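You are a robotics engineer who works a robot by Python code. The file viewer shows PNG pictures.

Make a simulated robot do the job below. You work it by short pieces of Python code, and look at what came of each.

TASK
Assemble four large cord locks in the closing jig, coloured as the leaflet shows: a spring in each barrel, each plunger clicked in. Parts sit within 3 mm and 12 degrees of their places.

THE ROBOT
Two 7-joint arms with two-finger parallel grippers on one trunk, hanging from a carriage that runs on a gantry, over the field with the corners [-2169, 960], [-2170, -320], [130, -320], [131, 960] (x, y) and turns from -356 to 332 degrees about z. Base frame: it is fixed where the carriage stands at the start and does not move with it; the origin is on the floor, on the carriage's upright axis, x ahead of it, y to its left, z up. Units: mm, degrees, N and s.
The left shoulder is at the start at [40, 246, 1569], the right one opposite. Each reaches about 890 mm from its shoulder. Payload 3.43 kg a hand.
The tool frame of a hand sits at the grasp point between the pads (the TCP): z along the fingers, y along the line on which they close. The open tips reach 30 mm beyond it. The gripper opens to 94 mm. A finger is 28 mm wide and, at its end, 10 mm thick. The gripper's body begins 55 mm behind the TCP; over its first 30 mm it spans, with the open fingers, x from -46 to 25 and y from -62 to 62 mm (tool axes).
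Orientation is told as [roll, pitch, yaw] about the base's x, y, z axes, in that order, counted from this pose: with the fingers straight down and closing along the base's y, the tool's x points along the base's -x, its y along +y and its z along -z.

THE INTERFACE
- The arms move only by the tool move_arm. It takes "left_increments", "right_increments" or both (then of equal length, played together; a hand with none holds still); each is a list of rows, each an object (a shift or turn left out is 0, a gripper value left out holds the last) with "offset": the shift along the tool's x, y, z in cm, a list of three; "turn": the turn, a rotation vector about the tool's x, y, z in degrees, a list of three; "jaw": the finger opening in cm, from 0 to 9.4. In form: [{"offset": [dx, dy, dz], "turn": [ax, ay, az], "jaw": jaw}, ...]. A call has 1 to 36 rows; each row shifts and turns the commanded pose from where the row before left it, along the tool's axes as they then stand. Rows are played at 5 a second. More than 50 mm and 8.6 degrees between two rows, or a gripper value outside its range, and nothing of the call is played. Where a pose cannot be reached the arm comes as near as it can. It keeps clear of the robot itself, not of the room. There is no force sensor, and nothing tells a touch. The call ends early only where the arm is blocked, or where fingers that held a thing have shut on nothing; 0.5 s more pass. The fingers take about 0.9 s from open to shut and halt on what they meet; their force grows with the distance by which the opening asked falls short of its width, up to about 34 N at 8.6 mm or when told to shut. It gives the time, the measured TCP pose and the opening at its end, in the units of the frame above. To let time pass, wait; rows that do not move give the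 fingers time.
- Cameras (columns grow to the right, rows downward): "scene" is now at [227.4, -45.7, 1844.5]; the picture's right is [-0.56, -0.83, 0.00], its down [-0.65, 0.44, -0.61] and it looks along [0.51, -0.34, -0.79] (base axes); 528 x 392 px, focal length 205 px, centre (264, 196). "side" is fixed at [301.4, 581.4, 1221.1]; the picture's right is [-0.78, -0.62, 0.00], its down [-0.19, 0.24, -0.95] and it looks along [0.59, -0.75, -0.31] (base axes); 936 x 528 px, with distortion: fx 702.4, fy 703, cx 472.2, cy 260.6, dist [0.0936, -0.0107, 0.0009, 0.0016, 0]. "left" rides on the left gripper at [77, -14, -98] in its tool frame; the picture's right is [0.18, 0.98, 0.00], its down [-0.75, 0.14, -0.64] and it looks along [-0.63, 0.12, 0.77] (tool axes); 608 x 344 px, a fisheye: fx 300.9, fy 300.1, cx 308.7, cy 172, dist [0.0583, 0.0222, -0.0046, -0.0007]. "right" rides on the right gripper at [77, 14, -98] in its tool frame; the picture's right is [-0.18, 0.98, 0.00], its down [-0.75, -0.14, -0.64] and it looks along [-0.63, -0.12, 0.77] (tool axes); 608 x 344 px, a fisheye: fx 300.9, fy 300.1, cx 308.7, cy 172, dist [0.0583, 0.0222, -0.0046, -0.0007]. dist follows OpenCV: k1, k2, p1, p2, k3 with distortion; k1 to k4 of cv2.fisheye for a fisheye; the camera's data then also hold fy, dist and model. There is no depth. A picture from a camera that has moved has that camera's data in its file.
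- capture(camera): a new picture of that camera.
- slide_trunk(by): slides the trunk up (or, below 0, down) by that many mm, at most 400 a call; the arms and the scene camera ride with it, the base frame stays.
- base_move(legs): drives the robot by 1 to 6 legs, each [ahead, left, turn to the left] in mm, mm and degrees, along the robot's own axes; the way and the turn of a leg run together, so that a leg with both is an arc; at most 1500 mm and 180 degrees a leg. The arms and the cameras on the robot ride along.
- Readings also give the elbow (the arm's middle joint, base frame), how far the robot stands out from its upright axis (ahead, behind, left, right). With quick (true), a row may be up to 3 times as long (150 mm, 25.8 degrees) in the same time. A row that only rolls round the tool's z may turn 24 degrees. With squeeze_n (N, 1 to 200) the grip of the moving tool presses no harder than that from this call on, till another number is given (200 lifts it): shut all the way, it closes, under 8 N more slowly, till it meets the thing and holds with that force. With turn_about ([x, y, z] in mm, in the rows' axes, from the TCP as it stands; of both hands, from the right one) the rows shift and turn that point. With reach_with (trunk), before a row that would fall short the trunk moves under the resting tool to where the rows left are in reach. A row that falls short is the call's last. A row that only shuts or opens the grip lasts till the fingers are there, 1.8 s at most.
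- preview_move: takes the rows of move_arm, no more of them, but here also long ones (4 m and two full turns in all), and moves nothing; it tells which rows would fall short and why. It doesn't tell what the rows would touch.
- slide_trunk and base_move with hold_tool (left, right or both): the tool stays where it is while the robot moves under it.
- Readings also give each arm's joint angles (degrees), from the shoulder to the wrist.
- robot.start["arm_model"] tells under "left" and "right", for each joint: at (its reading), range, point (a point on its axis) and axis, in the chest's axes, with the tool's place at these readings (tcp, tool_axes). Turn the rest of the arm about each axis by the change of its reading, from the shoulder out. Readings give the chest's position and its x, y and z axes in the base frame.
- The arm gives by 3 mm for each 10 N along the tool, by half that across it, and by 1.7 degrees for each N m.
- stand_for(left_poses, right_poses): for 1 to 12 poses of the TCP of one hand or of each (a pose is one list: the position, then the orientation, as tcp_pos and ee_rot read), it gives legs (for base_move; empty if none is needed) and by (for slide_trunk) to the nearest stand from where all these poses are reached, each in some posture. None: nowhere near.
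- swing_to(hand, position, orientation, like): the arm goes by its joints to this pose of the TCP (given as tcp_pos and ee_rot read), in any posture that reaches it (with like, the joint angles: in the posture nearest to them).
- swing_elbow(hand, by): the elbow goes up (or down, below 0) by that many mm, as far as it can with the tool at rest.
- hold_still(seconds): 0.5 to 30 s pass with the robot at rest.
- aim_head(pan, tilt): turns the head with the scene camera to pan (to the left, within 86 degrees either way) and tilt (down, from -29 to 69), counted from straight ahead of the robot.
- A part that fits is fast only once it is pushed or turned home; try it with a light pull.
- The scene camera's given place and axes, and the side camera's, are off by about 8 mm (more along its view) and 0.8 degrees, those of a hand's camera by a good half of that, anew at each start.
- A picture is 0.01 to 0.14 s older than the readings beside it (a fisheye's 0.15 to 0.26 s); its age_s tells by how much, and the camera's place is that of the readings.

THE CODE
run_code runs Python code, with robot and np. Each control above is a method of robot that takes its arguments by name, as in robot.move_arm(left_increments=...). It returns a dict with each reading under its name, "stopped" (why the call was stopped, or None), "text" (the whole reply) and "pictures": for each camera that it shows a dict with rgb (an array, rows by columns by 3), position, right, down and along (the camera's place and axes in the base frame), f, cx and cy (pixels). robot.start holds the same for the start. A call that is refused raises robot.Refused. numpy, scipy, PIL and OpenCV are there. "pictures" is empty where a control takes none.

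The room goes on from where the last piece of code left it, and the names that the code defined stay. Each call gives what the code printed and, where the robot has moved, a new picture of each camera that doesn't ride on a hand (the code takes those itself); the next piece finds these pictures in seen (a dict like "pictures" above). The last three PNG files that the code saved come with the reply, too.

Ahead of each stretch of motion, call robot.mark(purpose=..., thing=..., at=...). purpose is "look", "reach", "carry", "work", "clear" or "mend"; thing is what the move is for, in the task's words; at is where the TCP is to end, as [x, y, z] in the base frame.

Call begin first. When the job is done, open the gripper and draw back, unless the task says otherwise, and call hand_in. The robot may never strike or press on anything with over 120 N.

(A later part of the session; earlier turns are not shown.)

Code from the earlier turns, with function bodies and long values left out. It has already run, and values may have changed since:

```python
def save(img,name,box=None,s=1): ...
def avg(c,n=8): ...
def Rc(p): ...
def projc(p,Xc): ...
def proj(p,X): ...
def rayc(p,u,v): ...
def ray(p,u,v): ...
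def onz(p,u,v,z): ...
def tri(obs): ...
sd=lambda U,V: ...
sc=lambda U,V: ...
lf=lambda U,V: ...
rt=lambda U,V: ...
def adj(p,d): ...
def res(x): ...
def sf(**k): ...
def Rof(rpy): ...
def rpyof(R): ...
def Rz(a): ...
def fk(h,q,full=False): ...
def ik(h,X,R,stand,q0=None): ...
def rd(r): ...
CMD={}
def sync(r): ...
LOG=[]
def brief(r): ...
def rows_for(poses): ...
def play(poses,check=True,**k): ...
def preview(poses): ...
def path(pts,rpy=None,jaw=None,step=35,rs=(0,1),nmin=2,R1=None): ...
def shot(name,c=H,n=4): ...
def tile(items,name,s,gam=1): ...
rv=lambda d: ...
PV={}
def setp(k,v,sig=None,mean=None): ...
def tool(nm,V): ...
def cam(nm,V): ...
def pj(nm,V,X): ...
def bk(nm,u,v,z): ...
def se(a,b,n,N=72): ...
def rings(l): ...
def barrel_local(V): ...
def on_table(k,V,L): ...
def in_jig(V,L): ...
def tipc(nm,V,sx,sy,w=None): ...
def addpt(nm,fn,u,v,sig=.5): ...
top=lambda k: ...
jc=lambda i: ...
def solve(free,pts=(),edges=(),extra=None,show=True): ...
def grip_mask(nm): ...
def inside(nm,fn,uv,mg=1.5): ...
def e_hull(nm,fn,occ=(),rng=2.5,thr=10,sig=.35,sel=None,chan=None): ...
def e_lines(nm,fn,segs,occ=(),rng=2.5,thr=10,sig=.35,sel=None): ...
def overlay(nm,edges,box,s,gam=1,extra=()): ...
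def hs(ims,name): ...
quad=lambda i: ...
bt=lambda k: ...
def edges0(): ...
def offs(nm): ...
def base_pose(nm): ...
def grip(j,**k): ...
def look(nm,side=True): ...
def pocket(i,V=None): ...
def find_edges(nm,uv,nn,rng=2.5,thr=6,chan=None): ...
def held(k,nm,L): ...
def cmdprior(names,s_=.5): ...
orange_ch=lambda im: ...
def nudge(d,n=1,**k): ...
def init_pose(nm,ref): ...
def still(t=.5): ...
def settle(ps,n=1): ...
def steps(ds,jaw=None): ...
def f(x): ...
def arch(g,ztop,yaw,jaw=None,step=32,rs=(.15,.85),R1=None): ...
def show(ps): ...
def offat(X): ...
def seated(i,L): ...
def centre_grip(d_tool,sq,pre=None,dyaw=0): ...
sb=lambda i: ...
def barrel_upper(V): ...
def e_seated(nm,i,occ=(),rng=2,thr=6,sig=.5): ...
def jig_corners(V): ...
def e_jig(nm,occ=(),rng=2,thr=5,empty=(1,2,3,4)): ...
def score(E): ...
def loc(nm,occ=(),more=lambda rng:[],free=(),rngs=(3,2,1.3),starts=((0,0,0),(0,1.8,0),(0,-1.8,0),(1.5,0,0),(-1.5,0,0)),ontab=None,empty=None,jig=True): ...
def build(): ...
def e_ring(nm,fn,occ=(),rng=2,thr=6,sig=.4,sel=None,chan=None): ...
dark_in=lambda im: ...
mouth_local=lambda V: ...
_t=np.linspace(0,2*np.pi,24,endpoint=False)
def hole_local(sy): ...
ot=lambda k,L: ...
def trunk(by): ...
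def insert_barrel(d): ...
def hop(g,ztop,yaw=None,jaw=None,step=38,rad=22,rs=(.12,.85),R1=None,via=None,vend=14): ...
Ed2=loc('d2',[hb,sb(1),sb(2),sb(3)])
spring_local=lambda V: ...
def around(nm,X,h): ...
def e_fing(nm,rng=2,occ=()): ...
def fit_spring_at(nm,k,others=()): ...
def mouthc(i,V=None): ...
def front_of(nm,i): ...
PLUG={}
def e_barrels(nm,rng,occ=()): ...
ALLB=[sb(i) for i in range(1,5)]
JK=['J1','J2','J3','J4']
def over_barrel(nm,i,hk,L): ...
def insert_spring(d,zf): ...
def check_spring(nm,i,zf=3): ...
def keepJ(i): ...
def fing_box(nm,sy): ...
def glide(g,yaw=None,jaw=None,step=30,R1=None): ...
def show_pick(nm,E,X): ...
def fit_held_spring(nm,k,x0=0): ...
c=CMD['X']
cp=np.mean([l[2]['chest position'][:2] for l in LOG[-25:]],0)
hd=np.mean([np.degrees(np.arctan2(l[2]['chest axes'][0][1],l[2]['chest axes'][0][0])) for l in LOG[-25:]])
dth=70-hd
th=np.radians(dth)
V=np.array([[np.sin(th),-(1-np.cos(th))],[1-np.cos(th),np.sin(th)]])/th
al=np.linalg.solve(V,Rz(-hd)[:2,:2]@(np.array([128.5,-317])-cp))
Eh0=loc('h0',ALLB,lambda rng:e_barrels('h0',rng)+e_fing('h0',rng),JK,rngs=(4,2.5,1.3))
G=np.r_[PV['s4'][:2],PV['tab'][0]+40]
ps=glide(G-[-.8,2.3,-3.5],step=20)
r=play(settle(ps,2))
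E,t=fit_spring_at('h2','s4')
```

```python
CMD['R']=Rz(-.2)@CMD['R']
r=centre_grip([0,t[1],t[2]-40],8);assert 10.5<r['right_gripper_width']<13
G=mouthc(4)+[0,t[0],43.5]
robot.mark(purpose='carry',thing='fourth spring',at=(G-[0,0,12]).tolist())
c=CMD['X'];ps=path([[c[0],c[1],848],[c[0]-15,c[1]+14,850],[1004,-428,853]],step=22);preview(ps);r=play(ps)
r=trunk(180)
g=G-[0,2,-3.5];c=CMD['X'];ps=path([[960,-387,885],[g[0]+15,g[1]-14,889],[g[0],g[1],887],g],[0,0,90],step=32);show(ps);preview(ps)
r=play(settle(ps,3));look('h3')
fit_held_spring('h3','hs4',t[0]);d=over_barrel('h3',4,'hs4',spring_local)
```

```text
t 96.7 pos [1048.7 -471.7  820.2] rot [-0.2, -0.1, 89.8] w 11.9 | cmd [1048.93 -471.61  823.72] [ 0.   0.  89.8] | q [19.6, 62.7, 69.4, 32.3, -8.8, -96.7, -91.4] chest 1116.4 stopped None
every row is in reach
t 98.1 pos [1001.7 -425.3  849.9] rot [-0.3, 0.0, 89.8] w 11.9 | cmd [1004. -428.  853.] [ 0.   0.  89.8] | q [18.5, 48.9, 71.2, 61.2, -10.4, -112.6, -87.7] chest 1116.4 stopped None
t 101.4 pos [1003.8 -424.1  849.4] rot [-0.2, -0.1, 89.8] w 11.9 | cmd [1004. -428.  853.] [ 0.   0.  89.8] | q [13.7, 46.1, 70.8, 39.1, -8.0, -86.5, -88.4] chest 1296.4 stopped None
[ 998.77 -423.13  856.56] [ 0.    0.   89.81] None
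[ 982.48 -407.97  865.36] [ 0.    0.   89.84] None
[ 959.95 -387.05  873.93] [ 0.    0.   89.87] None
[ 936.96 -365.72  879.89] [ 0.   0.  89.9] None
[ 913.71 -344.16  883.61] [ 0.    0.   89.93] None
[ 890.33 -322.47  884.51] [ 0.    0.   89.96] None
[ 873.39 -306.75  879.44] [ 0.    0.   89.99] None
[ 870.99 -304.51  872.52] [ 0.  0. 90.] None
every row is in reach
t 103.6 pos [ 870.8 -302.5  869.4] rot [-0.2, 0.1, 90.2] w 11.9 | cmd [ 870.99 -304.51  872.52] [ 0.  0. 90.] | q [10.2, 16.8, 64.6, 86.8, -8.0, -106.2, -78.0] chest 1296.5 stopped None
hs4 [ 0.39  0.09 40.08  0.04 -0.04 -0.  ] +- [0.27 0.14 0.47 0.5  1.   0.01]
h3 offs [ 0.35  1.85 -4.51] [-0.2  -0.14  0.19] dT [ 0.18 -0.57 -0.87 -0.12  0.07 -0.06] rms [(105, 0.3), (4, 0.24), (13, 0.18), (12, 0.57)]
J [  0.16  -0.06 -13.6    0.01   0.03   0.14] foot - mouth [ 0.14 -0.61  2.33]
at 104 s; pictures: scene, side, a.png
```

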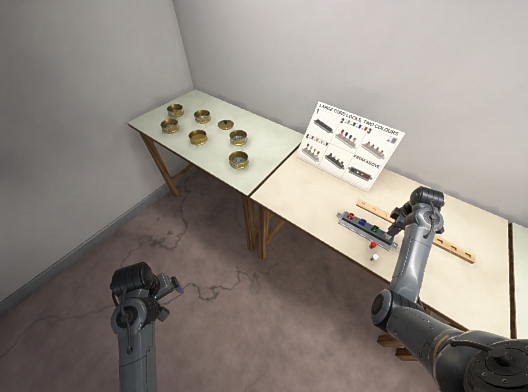

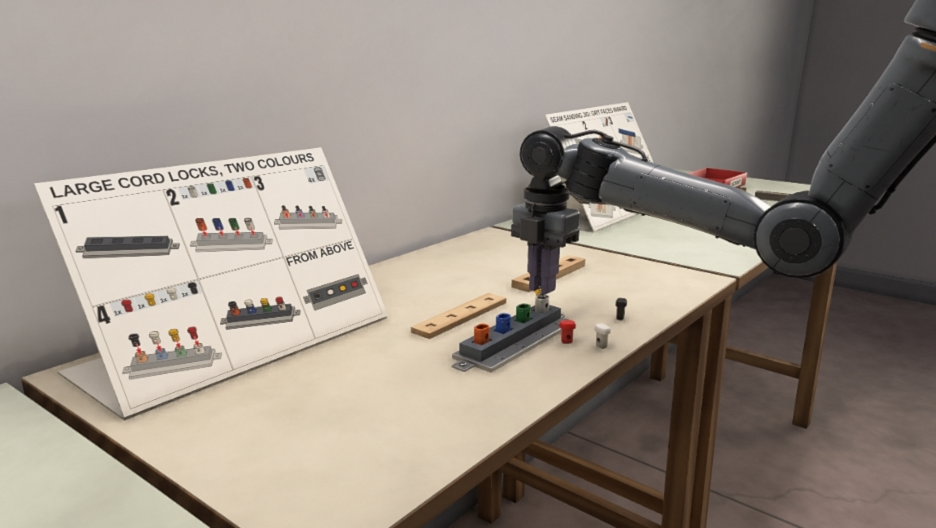

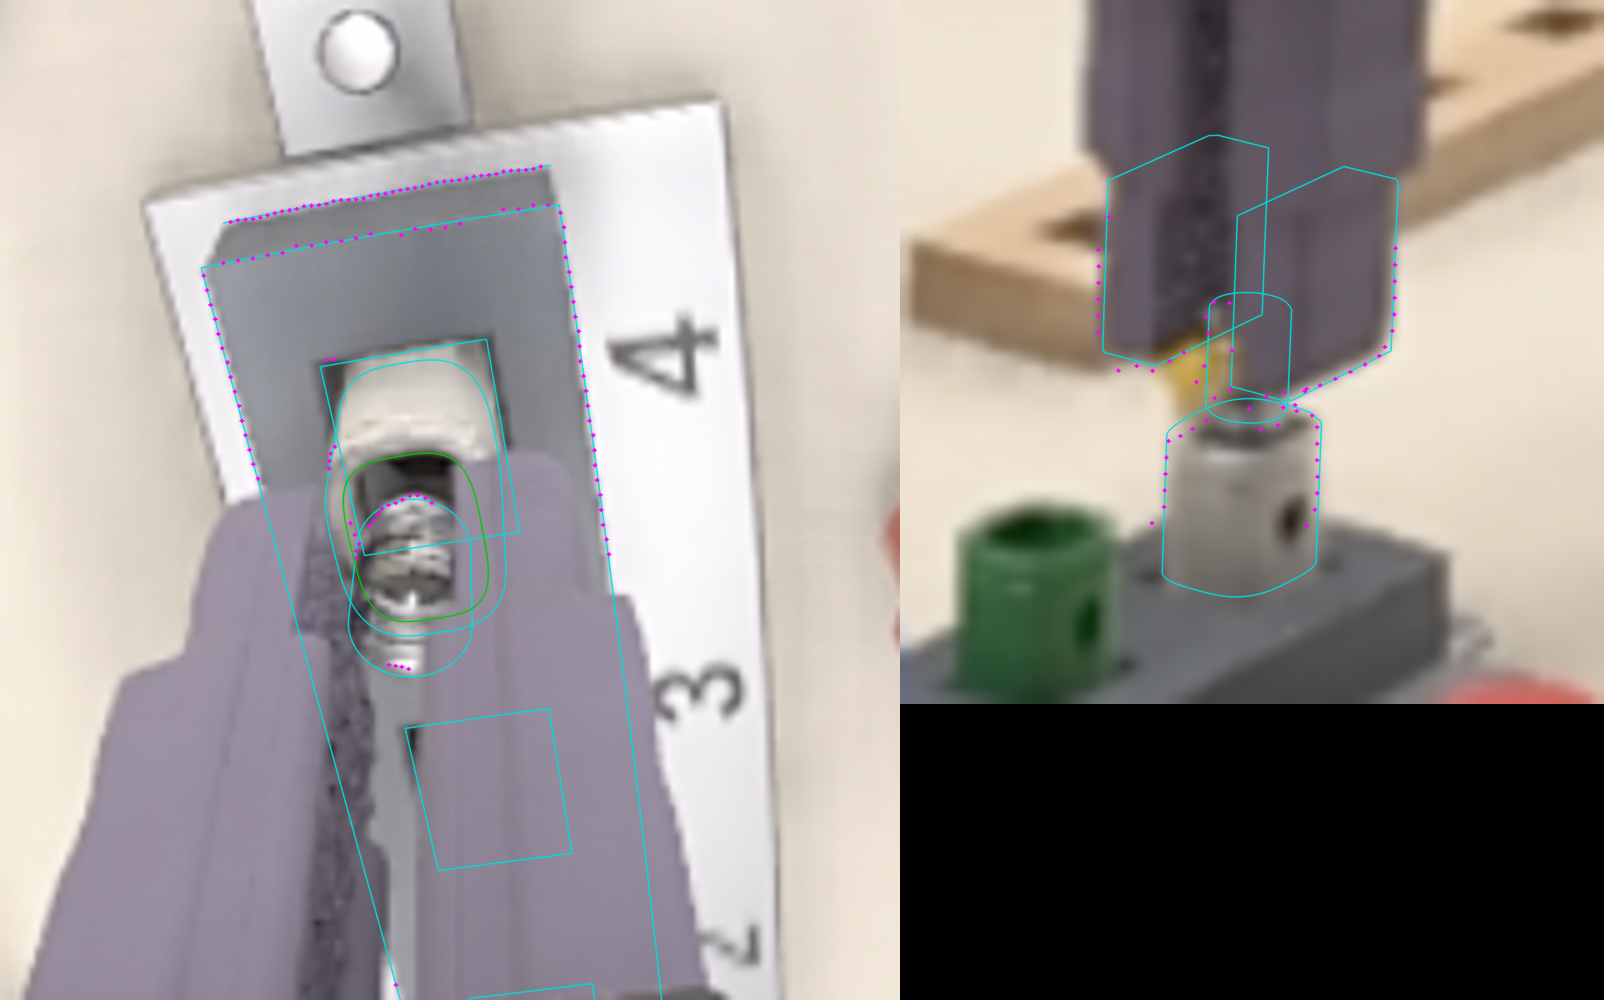

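```python
r=insert_spring(d*[1,.5,1],PV['hs4'][2]);look('h4')
d=over_barrel('h4',4,'hs4',spring_local)
if abs(d[1])<1.3 and d[2]<-6.3:
    robot.mark(purpose='clear',thing='fourth spring',at=(mouthc(4)+[0,0,60]).tolist())
    r=grip(28);look('h5')
    Eh5=check_spring('h5',4)
```

```text
t 105.1 pos [ 869.1 -301.2  860.5] rot [-0.2, 0.1, 90.2] w 11.9 | cmd [ 870.85 -304.2   862.11] [ 0.  0. 90.] | q [9.9, 16.3, 64.5, 86.1, -8.0, -104.9, -77.8] chest 1296.5 stopped None
h4 offs [-1.45  2.27 -3.14] [-0.17 -0.21  0.27] dT [ 0.35 -0.59 -1.1  -0.09  0.01  0.  ] rms [(96, 0.28), (3, 0.65), (13, 0.19), (15, 0.16)]
J [  0.    0.  -13.6   0.    0.    0. ] foot - mouth [-1.58  0.06 -6.71]
t 106.1 pos [ 869.1 -301.2  860.5] rot [-0.2, 0.1, 90.2] w 27.8 | cmd [ 870.85 -304.2   862.11] [ 0.  0. 90.] | q [9.9, 16.3, 64.5, 86.1, -8.0, -104.9, -77.8] chest 1296.5 stopped None
h5 offs [-1.51  1.99 -2.47] [-0.11 -0.12  0.26] dT [ 0.29 -0.92 -0.43 -0.02  0.1  -0.01] rms [(114, 0.33), (33, 0.61), (61, 0.27)]
J [  0.07  -0.13 -13.59   0.04   0.07   1.31]
at 106 s; pictures: scene, side, a.png, b.png
```

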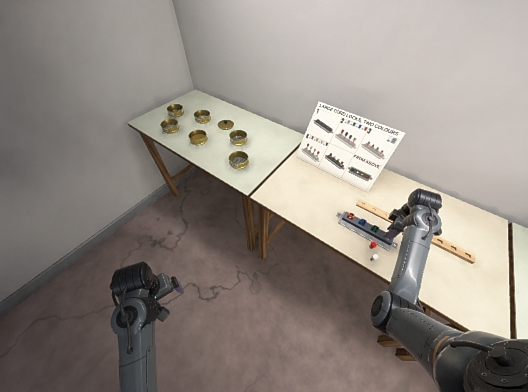

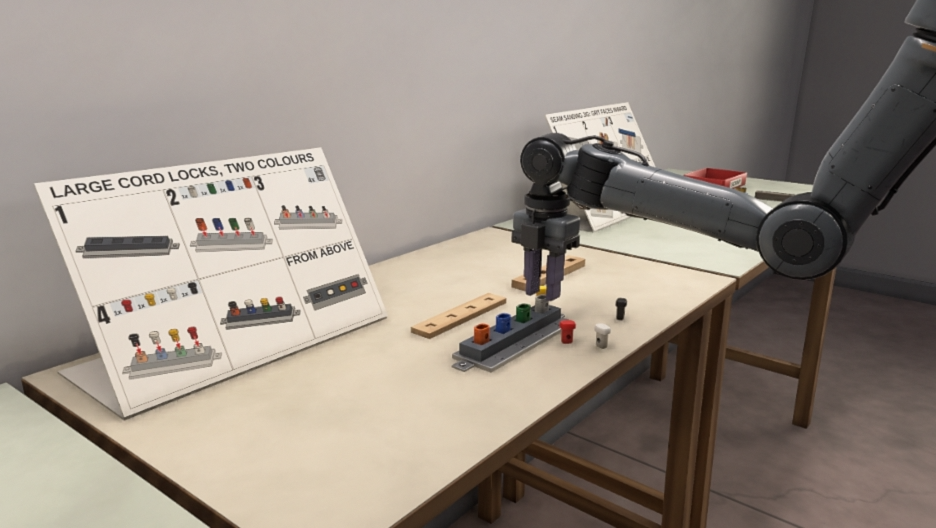

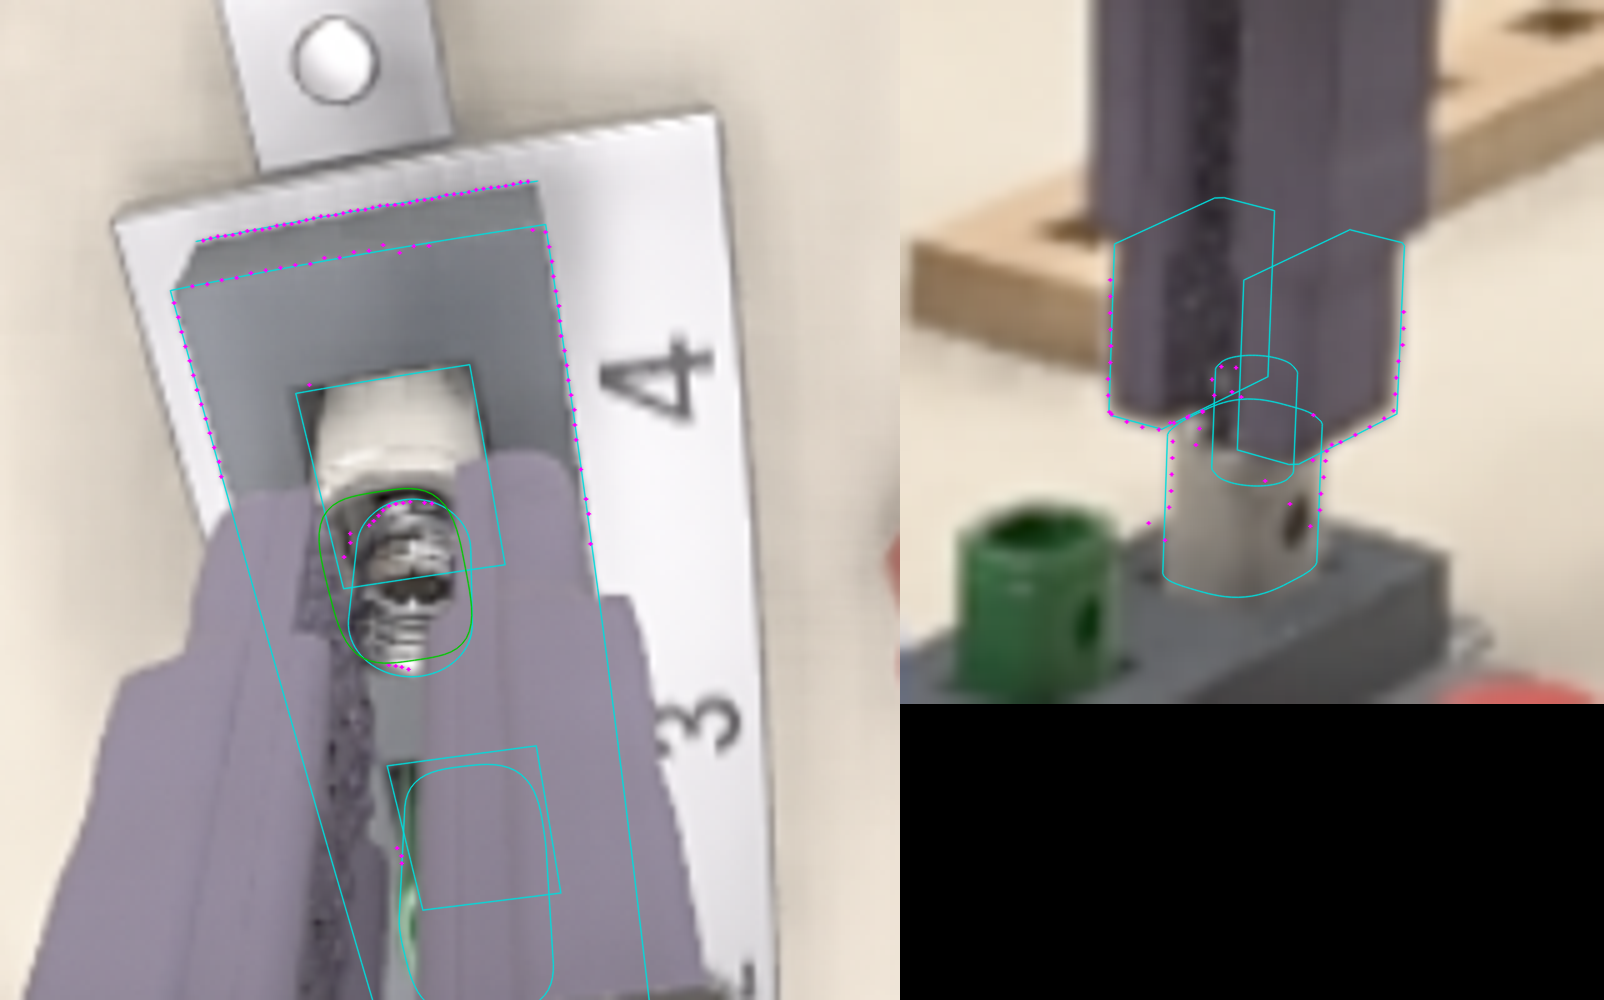

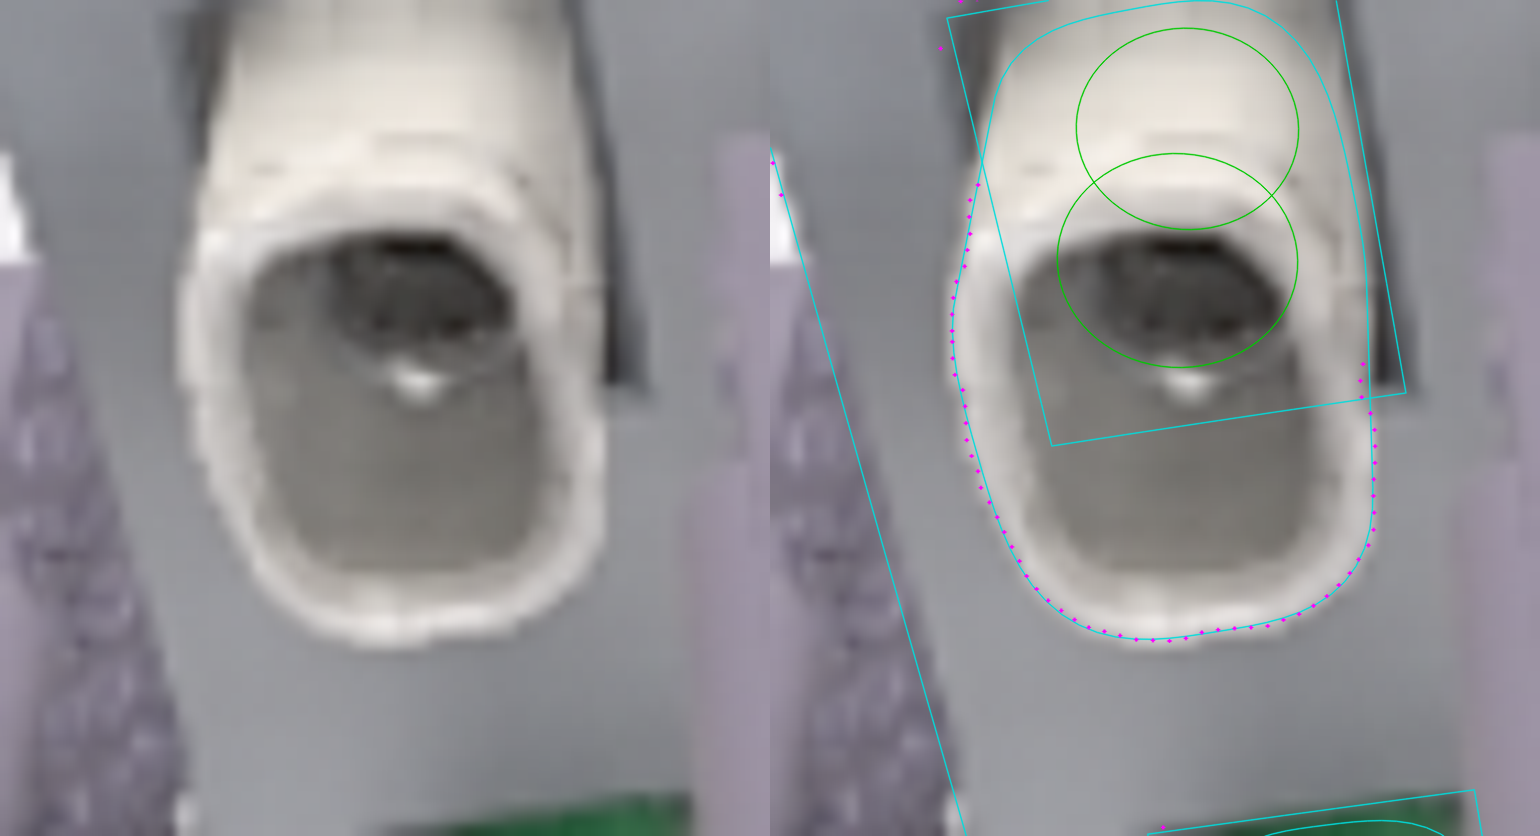

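```python
setp('stem',[8.8,6,3,1.0],[1,1,.4,.5]);setp('head',[11.5,8.7,3,22,31,1.5,2.0],[1,1,.4,2,2,.5,.7]);setp('phole',[3.8,9],[.7,3])
def stem_local(V):
    a,b,n,e=V['stem'];return rings([(a-e,b-e,n,0),(a,b,n,e),(a,b,n,V['head'][3])])
def head_local(V):
    a,b,n,z0,z1,e0,e1=V['head'];return rings([(a-e0,b-e0,n,z0),(a,b,n,z0+e0),(a,b,n,z1-e1),(a-.3*e1,b-.3*e1,n,z1-.3*e1),(a-e1,b-e1,n,z1)])
def phole_local(sy): return lambda V:np.c_[V['phole'][0]*np.cos(_t),np.full(24,sy*(V['stem'][1]-.08)),V['phole'][1]+V['phole'][0]*np.sin(_t)]
def e_pl(nm,k,rng,hole=True):
    h,s_=ot(k,head_local),ot(k,stem_local)
    E=[e_hull(nm,h,[s_],rng=rng,sig=.5),e_hull(nm,s_,[h,lambda V:jig_corners(V)[16:24]] if k=='pyellow' and nm=='s0' else [h],rng=rng,sig=.5)]
    v=Rz(-PV[k][2])@(cam(nm,PV)[0]-np.r_[PV[k][:2],787]);v/=np.linalg.norm(v)
    if hole and abs(v[1])>.35 and k!='pblack':E.append(e_ring(nm,ot(k,phole_local(np.sign(v[1]))),[h],rng=rng,chan=dark_in,sig=.7))
    return [e for e in E if len(e['e'])]
PK={'pblack':['h1','s0','r0'],'pwhite':['d2','h0','h1','s0','h3'],'pred':['d2','h0','h1','s0','h3'],'pyellow':['h1','a1','s0']}
for k,uv in [('pblack',(598.5,103)),('pwhite',(577,199)),('pred',(533,220)),('pyellow',(444,158))]:
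    setp(k,np.r_[bk('h1',*uv,809)[:2],0],[5,5,90]);x0=PV[k].copy();best=None
    for yaw in range(0,180,30):
        PV[k]=np.r_[x0[:2],yaw]
        for rng in (3,2,1.5):
            E=sum([e_pl(n,k,rng) for n in PK[k]],[]);solve([k],[],E,show=False)
        if best is None or score(E)>best[0]:best=(score(E),PV[k].copy())
    PV[k]=best[1];print(k,best)
for rng in (2,1.5,1.3):
    Ep=sum([e_pl(n,k,rng) for k in PK for n in PK[k]],[]);solve(list(PK)+['stem','head','phole'],[],Ep,show=rng<1.4)
ims=[overlay(n,Ep,around(n,np.r_[PV[k][:2],795],32 if n!='s0' else 16),6 if n!='s0' else 12) for k in PK for n in [PK[k][0],PK[k][2] if PK[k][2]!='s0' else PK[k][1],'s0']]
hs([np.vstack(ims[3*i:3*i+3]) for i in range(4)],'a.png')
```

```text
pblack (np.float64(86.33937228623994), array([ 785.68, -406.46,  103.57]))
pwhite (np.float64(163.24863935243664), array([ 754.79, -290.76,  156.09]))
pred (np.float64(218.1472341271679), array([ 802.98, -270.39,   49.49]))
pyellow (np.float64(94.96573337942169), array([ 919.25, -372.5 ,   47.74]))
pblack [ 786.18 -406.79  105.52] +- [0.14 0.1  1.59]
pwhite [ 755.72 -291.21  160.29] +- [0.07 0.06 0.73]
pred [ 803.45 -271.02   48.55] +- [0.04 0.07 0.59]
pyellow [ 919.88 -373.19   42.61] +- [0.07 0.1  1.23]
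stem [8.69 6.06 2.74 0.53] +- [0.07 0.08 0.13 0.12]
head [11.98  9.03  2.97 22.67 33.14  1.58  3.73] +- [0.06 0.07 0.07 0.52 0.19 0.48 0.31]
phole [ 4.03 10.54] +- [0.07 0.17]
at 106 s; pictures: a.png
```

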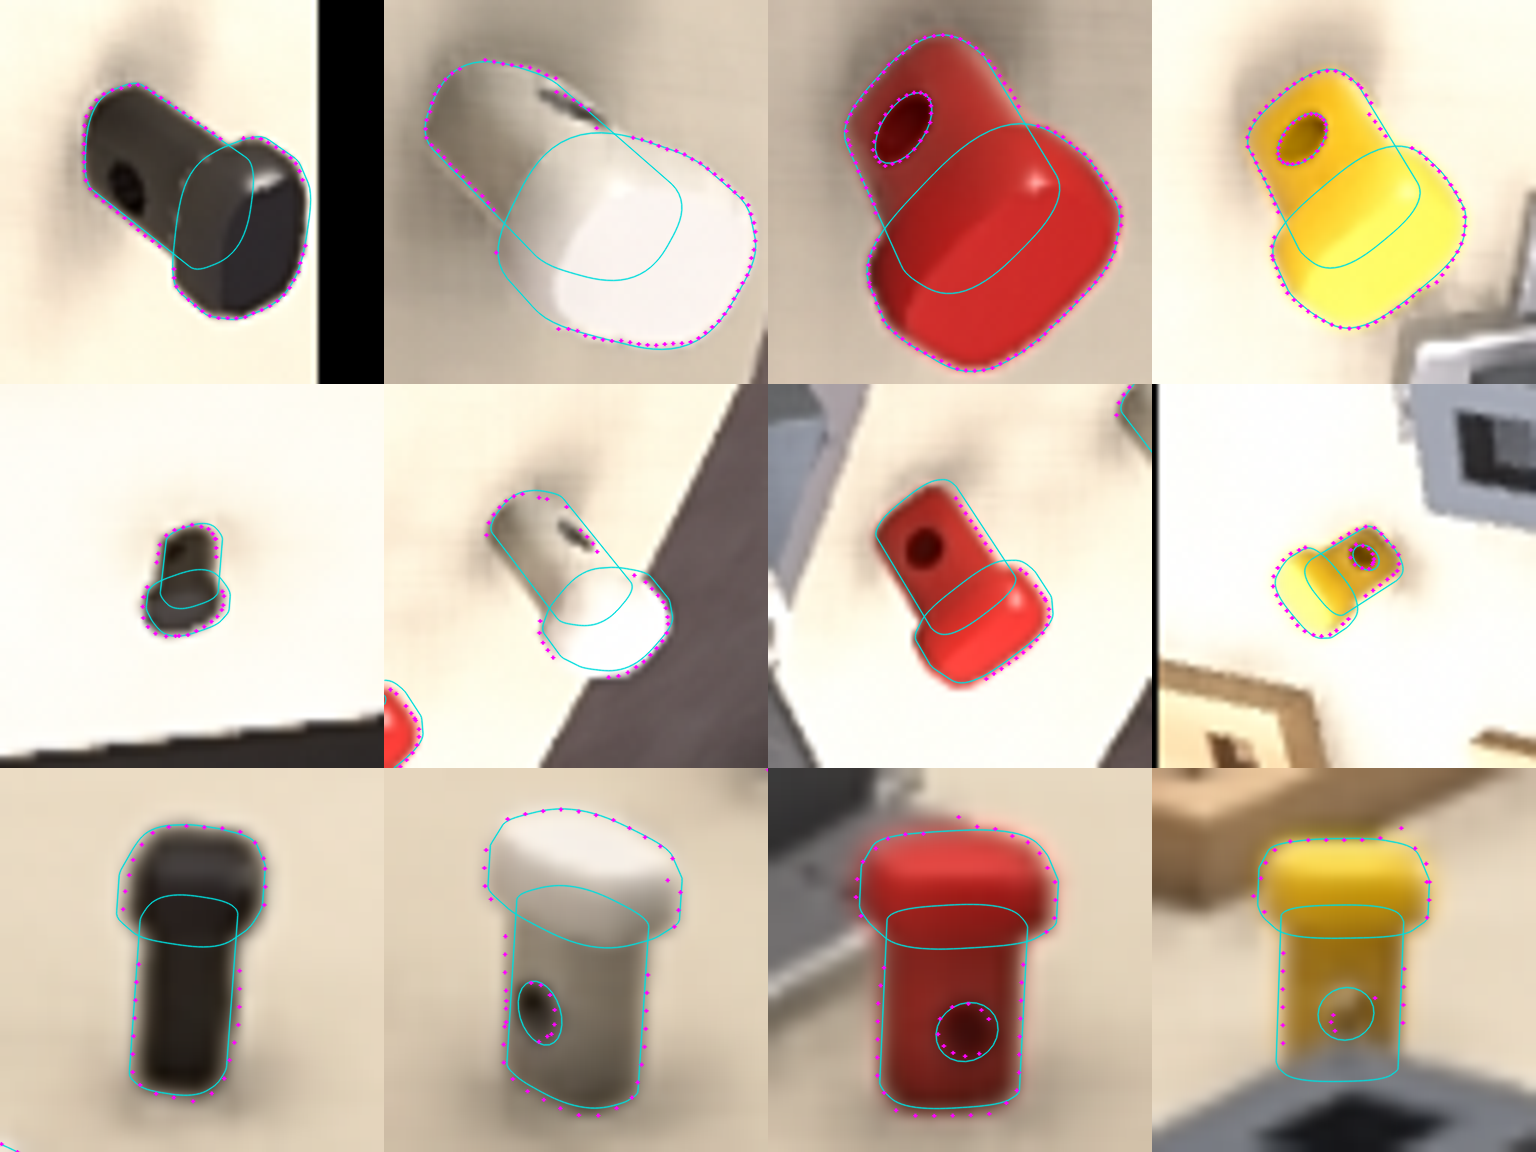

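```python
for rng in (2.5,1.5,1.3):
    Ep=sum([e_pl(n,k,rng) for k in PK for n in PK[k]],[])+Ed2+Eh0+e_jig('h1',ALLB,rng,empty=[])+[e_hull('h1',ot('s4',spring_local),rng=rng,sig=.6)]+e_jig('h3',ALLB+[held('hs4','h3',spring_local)],1.3,empty=[])
    solve(list(PK)+['stem','head','phole','Th1','Th0','Td2','Th3','Tr0'],[],[e for e in Ep if len(e['e'])],show=rng<1.4)
r=robot.slide_trunk(by=35);CMD['X'][2]+=35;LOG.append((CMD['X'].copy(),CMD['R'].copy(),r));brief(r)
ZP=53.6
def fit_pl_at(nm,k,jig=False,others=()):
    setp(k,PV[k],[.8,.8,8])
    E=loc(nm,ALLB if jig else [],lambda rng:sum([e_pl(n,q,rng) for q in (k,)+tuple(others) for n in (nm,)],[])+e_pl('s0',k,1.5)+e_fing(nm,rng,[ot(k,head_local),ot(k,stem_local)]),free=[k],ontab=[],jig=jig,rngs=(3.5,2,1.3))
    X,R=tool(nm,PV);t=R.T@(np.r_[PV[k][:2],PV['tab'][0]]-X);dy=PV[k][2]-rpyof(R)[2];print('foot in tool',t,'dyaw',dy,PV[k]);return E,t,dy
G=np.r_[PV['pblack'][:2],PV['tab'][0]+ZP]
robot.mark(purpose='reach',thing='black plunger',at=G.tolist())
ps=glide(G-[-.8,2,-3],PV['pblack'][2],jaw=38);preview(ps)
r=play(settle(ps,2));look('i0')
E,t,dy=fit_pl_at('i0','pblack');show_pick('i0',E,G-[0,0,28])
```

```text
pblack [ 786.33 -408.04  107.53] +- [0.2  0.16 1.49]
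pwhite [ 755.7  -291.17  159.95] +- [0.12 0.11 0.69]
pred [ 803.45 -270.95   48.59] +- [0.07 0.1  0.59]
pyellow [ 919.7  -374.08   42.23] +- [0.13 0.13 1.19]
stem [8.77 6.15 2.73 0.49] +- [0.07 0.08 0.12 0.13]
head [11.98  8.99  2.96 22.5  32.86  1.57  3.52] +- [0.06 0.06 0.07 0.52 0.19 0.48 0.3 ]
phole [ 4.03 10.49] +- [0.07 0.17]
Th1 [-0.24 -0.   -0.63 -0.11  0.02  0.23] +- [0.19 0.17 0.27 0.08 0.07 0.03]
Th0 [ 0.91 -0.81 -2.16 -0.45  0.16  0.02] +- [0.13 0.14 0.17 0.09 0.08 0.04]
Td2 [ 0.46  0.15 -0.8  -0.1   0.02 -0.07] +- [0.08 0.09 0.16 0.1  0.08 0.05]
Th3 [ 0.06 -0.7  -0.72 -0.06 -0.01  0.01] +- [0.12 0.13 0.19 0.1  0.09 0.05]
Tr0 [ 0.21  0.5   0.18  0.05 -0.04  0.06] +- [0.78 0.68 0.79 0.11 0.09 0.11]
t 107.2 pos [ 868.7 -301.4  894.8] rot [-0.2, 0.1, 90.2] w 27.8 | cmd [ 870.85 -304.2   897.11] [ 0.  0. 90.] | q [9.7, 16.4, 64.2, 86.1, -7.1, -104.9, -78.4] chest 1331.3 stopped None
every row is in reach
t 109.3 pos [ 784.9 -406.9  831.8] rot [0.2, 0.1, 107.6] w 37.8 | cmd [ 787.13 -410.04  834.63] [  0.     0.   107.53] | q [3.3, 3.1, 82.1, 95.3, -18.2, -99.4, -101.4] chest 1331.3 stopped None
i0 offs [-1.37  3.93 -4.19] [-0.17  0.01  0.11] dT [ 0.62  1.17 -0.4   0.01 -0.09 -0.01] rms [(78, 0.25), (26, 0.44), (17, 0.14), (19, 0.3), (22, 0.29), (22, 0.26)]
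foot in tool [ 1.04  0.49 52.41] dyaw 0.6022199893496349 [ 785.6  -407.4   108.25]
at 109 s; pictures: scene, side, a.png
```

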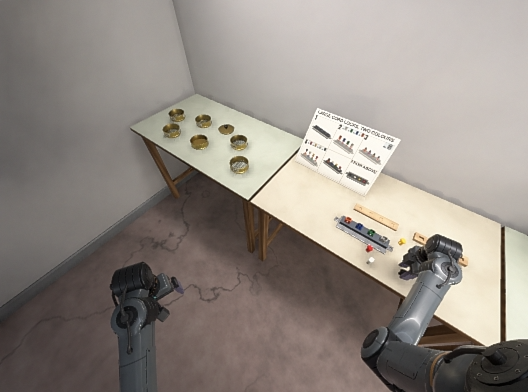

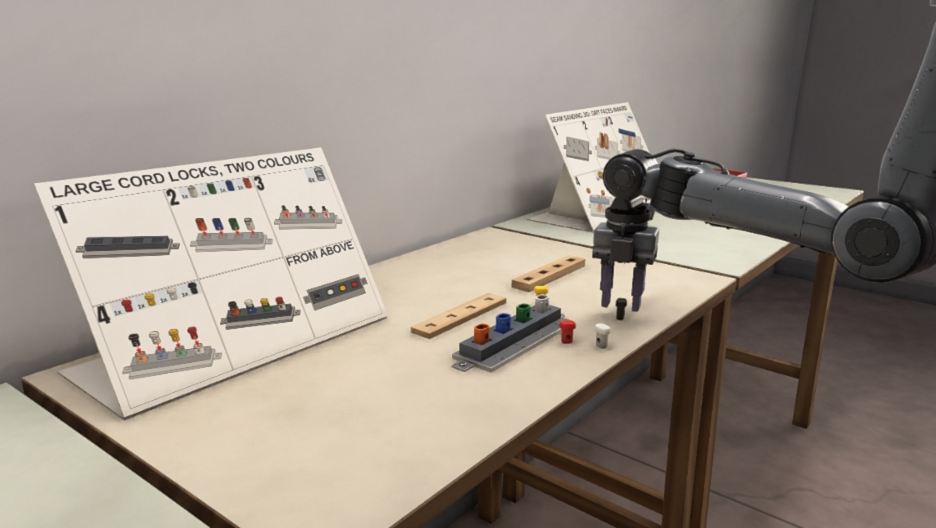

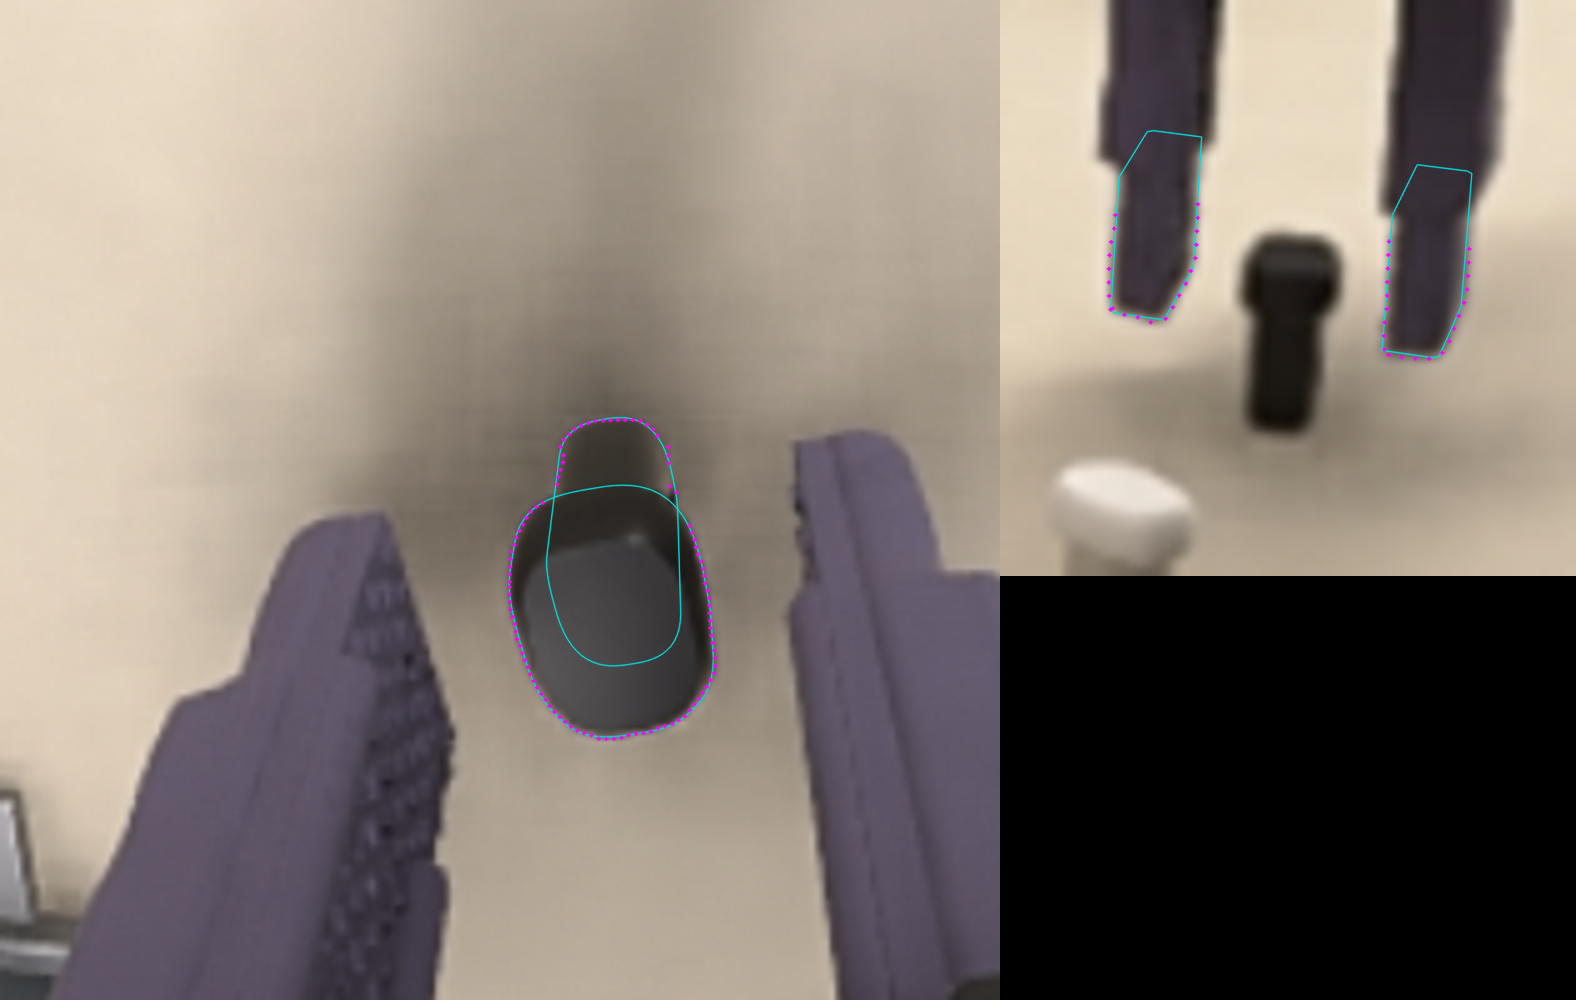

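```python
r=centre_grip([t[0],t[1],t[2]-ZP],200,dyaw=dy);assert 15<r['right_gripper_width']<19
def over_pl(nm,i,hk,fit_hand=True,inside_=False):
    h,s_=held(hk,nm,head_local),held(hk,nm,stem_local);sn=nm+'side';fb=[fing_box(nm,1),fing_box(nm,-1)]
    def more(rng):
        E=e_barrels(nm,rng,[h,s_])+e_fing(nm,rng,[h,s_])
        E+=[e_hull(nm,h,[s_],rng=rng,sig=.5),e_seated(sn,i,[h,s_]+fb+front_of(sn,i)+list(PLUG.values()),rng=min(rng,1.5),sig=.7)]
        if not inside_: E+=[e_hull(nm,s_,[h],rng=min(rng,2),sig=.5),e_hull(sn,s_,[h,sb(i)]+fb,rng=min(rng,2),sig=.5)]
        return E
    E=loc(nm,[h,s_]+ALLB+list(PLUG.values()),more,JK+([hk] if fit_hand else []))
    d=held(hk,nm,[0,0,0])(PV)-mouthc(i);print('held',PV[hk],'J',PV['J%d'%i],'foot - mouth',d,'foot - pocket',held(hk,nm,[0,0,0])(PV)-pocket(i),'rpy',rpyof(tool(nm,PV)[1]))
    hs([overlay(nm,E,(220,0,400,200),5,.6,extra=[seated(i,mouth_local)(PV)]),overlay(sn,E,around(sn,mouthc(i)+[0,0,12],32),11,.7)],'a.png')
    hs([overlay(nm,[],(240,0,370,160),6,.55),overlay(sn,[],around(sn,mouthc(i)+[0,0,12],32),11,.7)],'b.png')
    return d
setp('hp1',[0,0,ZP,0,0,0],[1,.3,.7,.8,1.2,.5])
G=mouthc(1)+[0,0,ZP+5]
robot.mark(purpose='carry',thing='black plunger',at=(G-[0,0,5]).tolist())
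ps=hop(G-[-.8,2,-3],912,90,rad=15);preview(ps)
r=play(settle(ps,2));look('i1')
d=over_pl('i1',1,'hp1')
```

```text
t 110.2 pos [ 785.7 -407.8  833.1] rot [0.0, 0.1, 108.1] w 16.8 | cmd [ 786.97 -411.18  835.82] [  0.     0.   108.14] | q [3.5, 3.2, 82.3, 95.5, -18.5, -99.7, -101.9] chest 1331.3 stopped None
every row is in reach
t 114.1 pos [ 870.1 -144.9  886.3] rot [-0.3, -0.1, 90.5] w 16.8 | cmd [ 872.15 -148.33  887.28] [ 0.  0. 90.] | q [19.0, 18.5, 45.2, 74.1, -6.3, -100.2, -62.0] chest 1331.3 stopped None
i1 offs [-1.71  2.49 -2.74] [-0.01 -0.13  0.35] dT [ 0.08 -1.08 -1.31 -0.11  0.17 -0.09] rms [(64, 0.18), (16, 0.3), (39, 0.38), (15, 0.25), (15, 0.23), (16, 0.21), (19, 0.4), (22, 0.35), (12, 0.25)]
held [-0.19 -0.08 54.17 -0.18 -0.16 -0.05] J [  0.16   0.47 -13.51  -0.19   0.13  -0.19] foot - mouth [-0.85  0.76  4.68] foot - pocket [-0.6   1.35 27.01] rpy [-0.13  0.01 90.35]
at 114 s; pictures: scene, side, a.png, b.png
```

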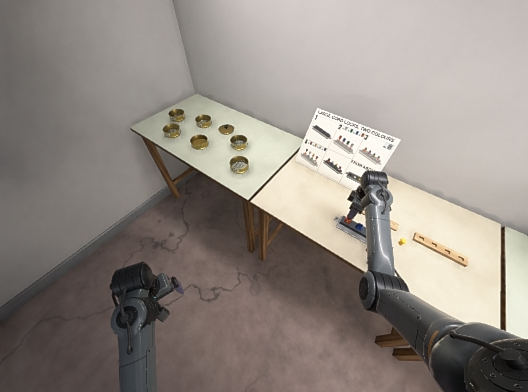

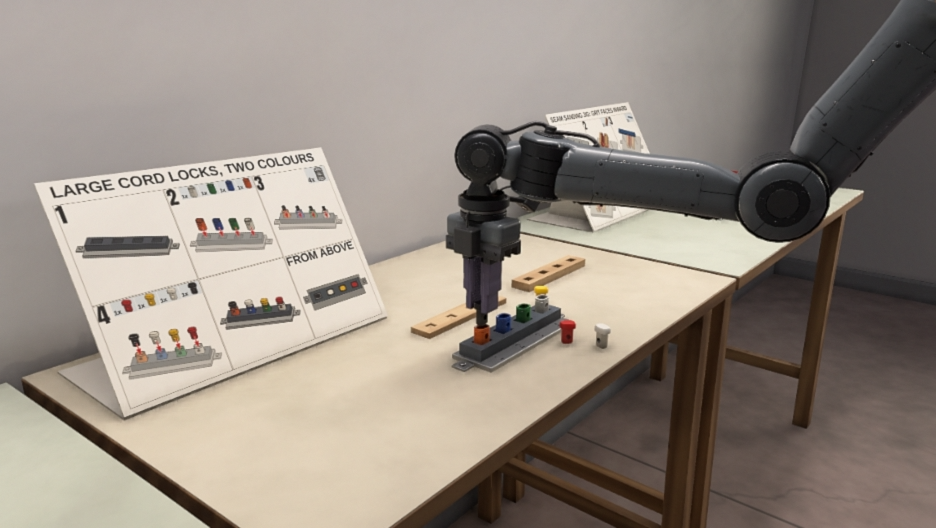

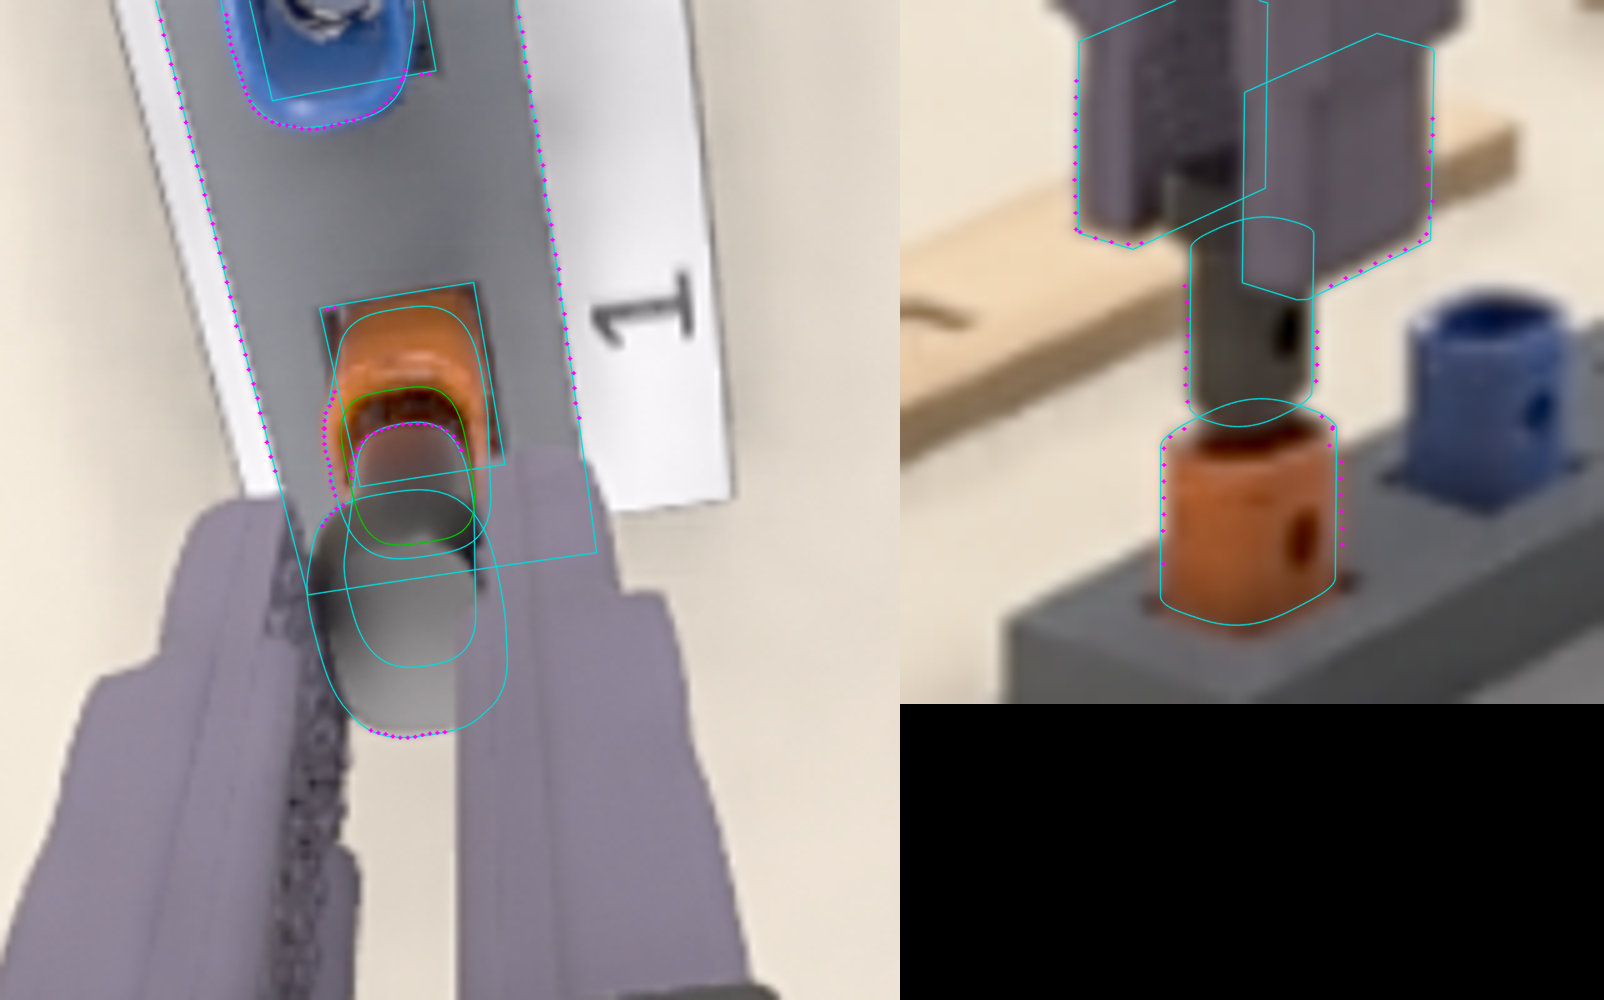

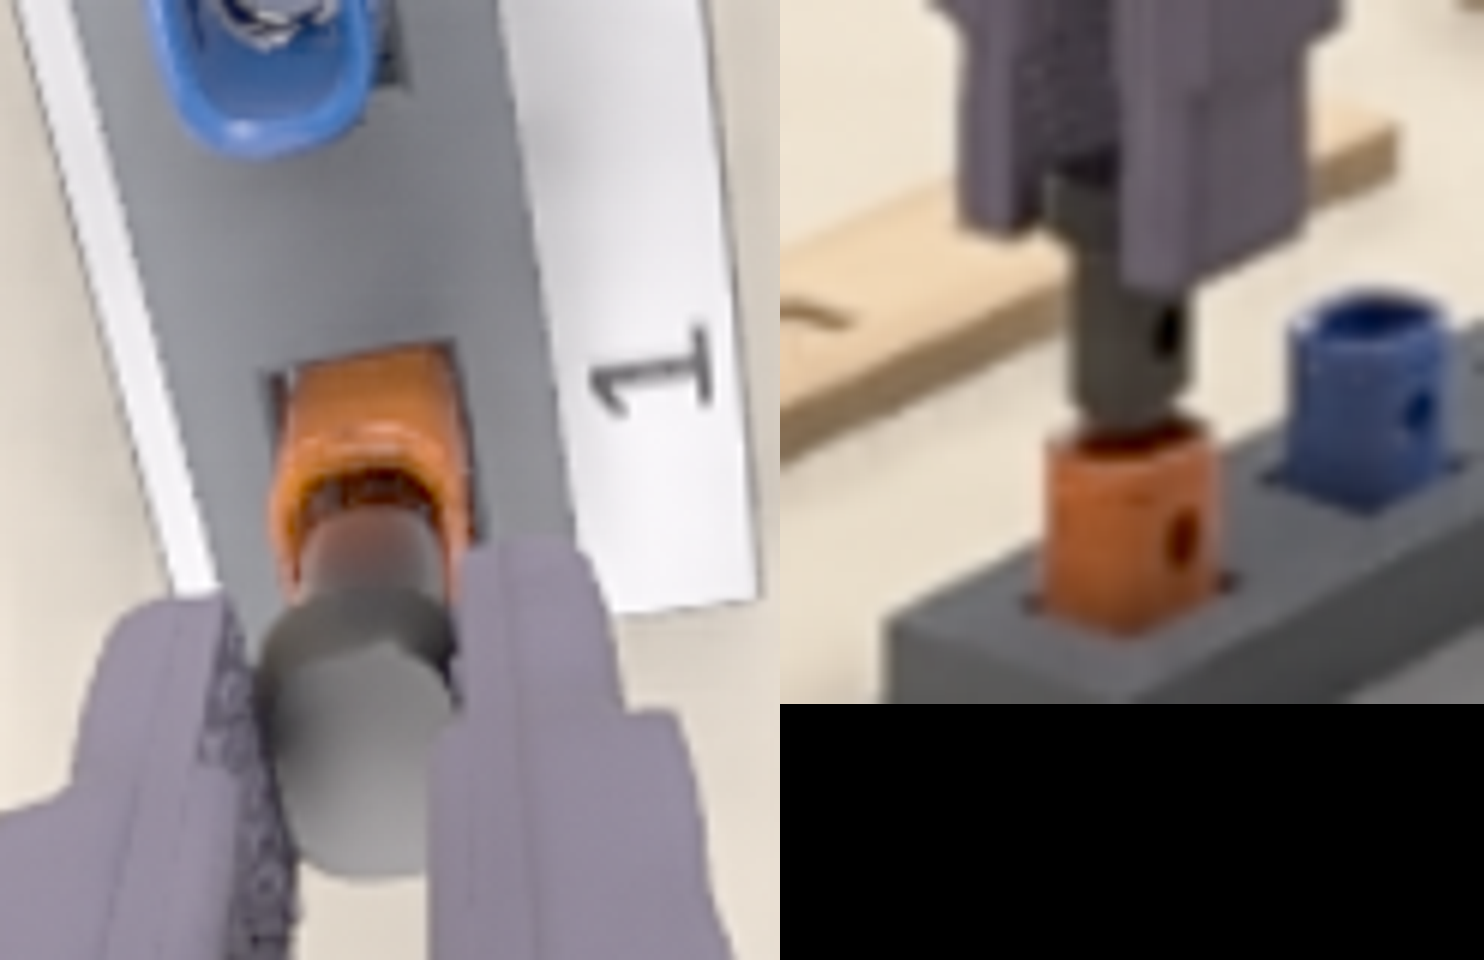

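```python
def start_pl(dx,dy_,h,dyaw=0,depth=4):
    ps=steps([[dx,dy_,-.25*h],[0,0,-.35*h],[0,0,-.3*h],[0,0,-.1*h-1],[0,0,-(depth-1)/2],[0,0,-(depth-1)/2]]);R=Rz(dyaw)@CMD['R']
    return play(settle([(X,R,None) for X,_,_ in ps],1))
r=start_pl(.7,-.9,4.7,-.35);look('i2');d=over_pl('i2',1,'hp1',False,True)
```

```text
t 115.6 pos [ 871.7 -146.1  877.8] rot [-0.4, -0.1, 89.9] w 16.8 | cmd [ 872.85 -149.23  878.58] [ 0.    0.   89.65] | q [18.9, 18.7, 45.1, 72.6, -6.2, -98.7, -61.6] chest 1331.3 stopped None
i2 offs [-0.9   2.87 -2.18] [ 0.04 -0.33  0.22] dT [-0.57  0.3  -0.79 -0.02  0.01 -0.02] rms [(65, 0.15), (12, 0.54), (43, 0.33), (15, 0.24), (15, 0.4), (14, 0.29), (17, 0.37)]
held [-0.19 -0.08 54.17 -0.18 -0.16 -0.05] J [  0.49   0.52 -13.5   -0.22   0.31   0.09] foot - mouth [ 0.41  0.23 -3.47] foot - pocket [ 1.1   0.89 18.86] rpy [-0.33 -0.04 89.87]
at 116 s; pictures: scene, side, a.png, b.png
```

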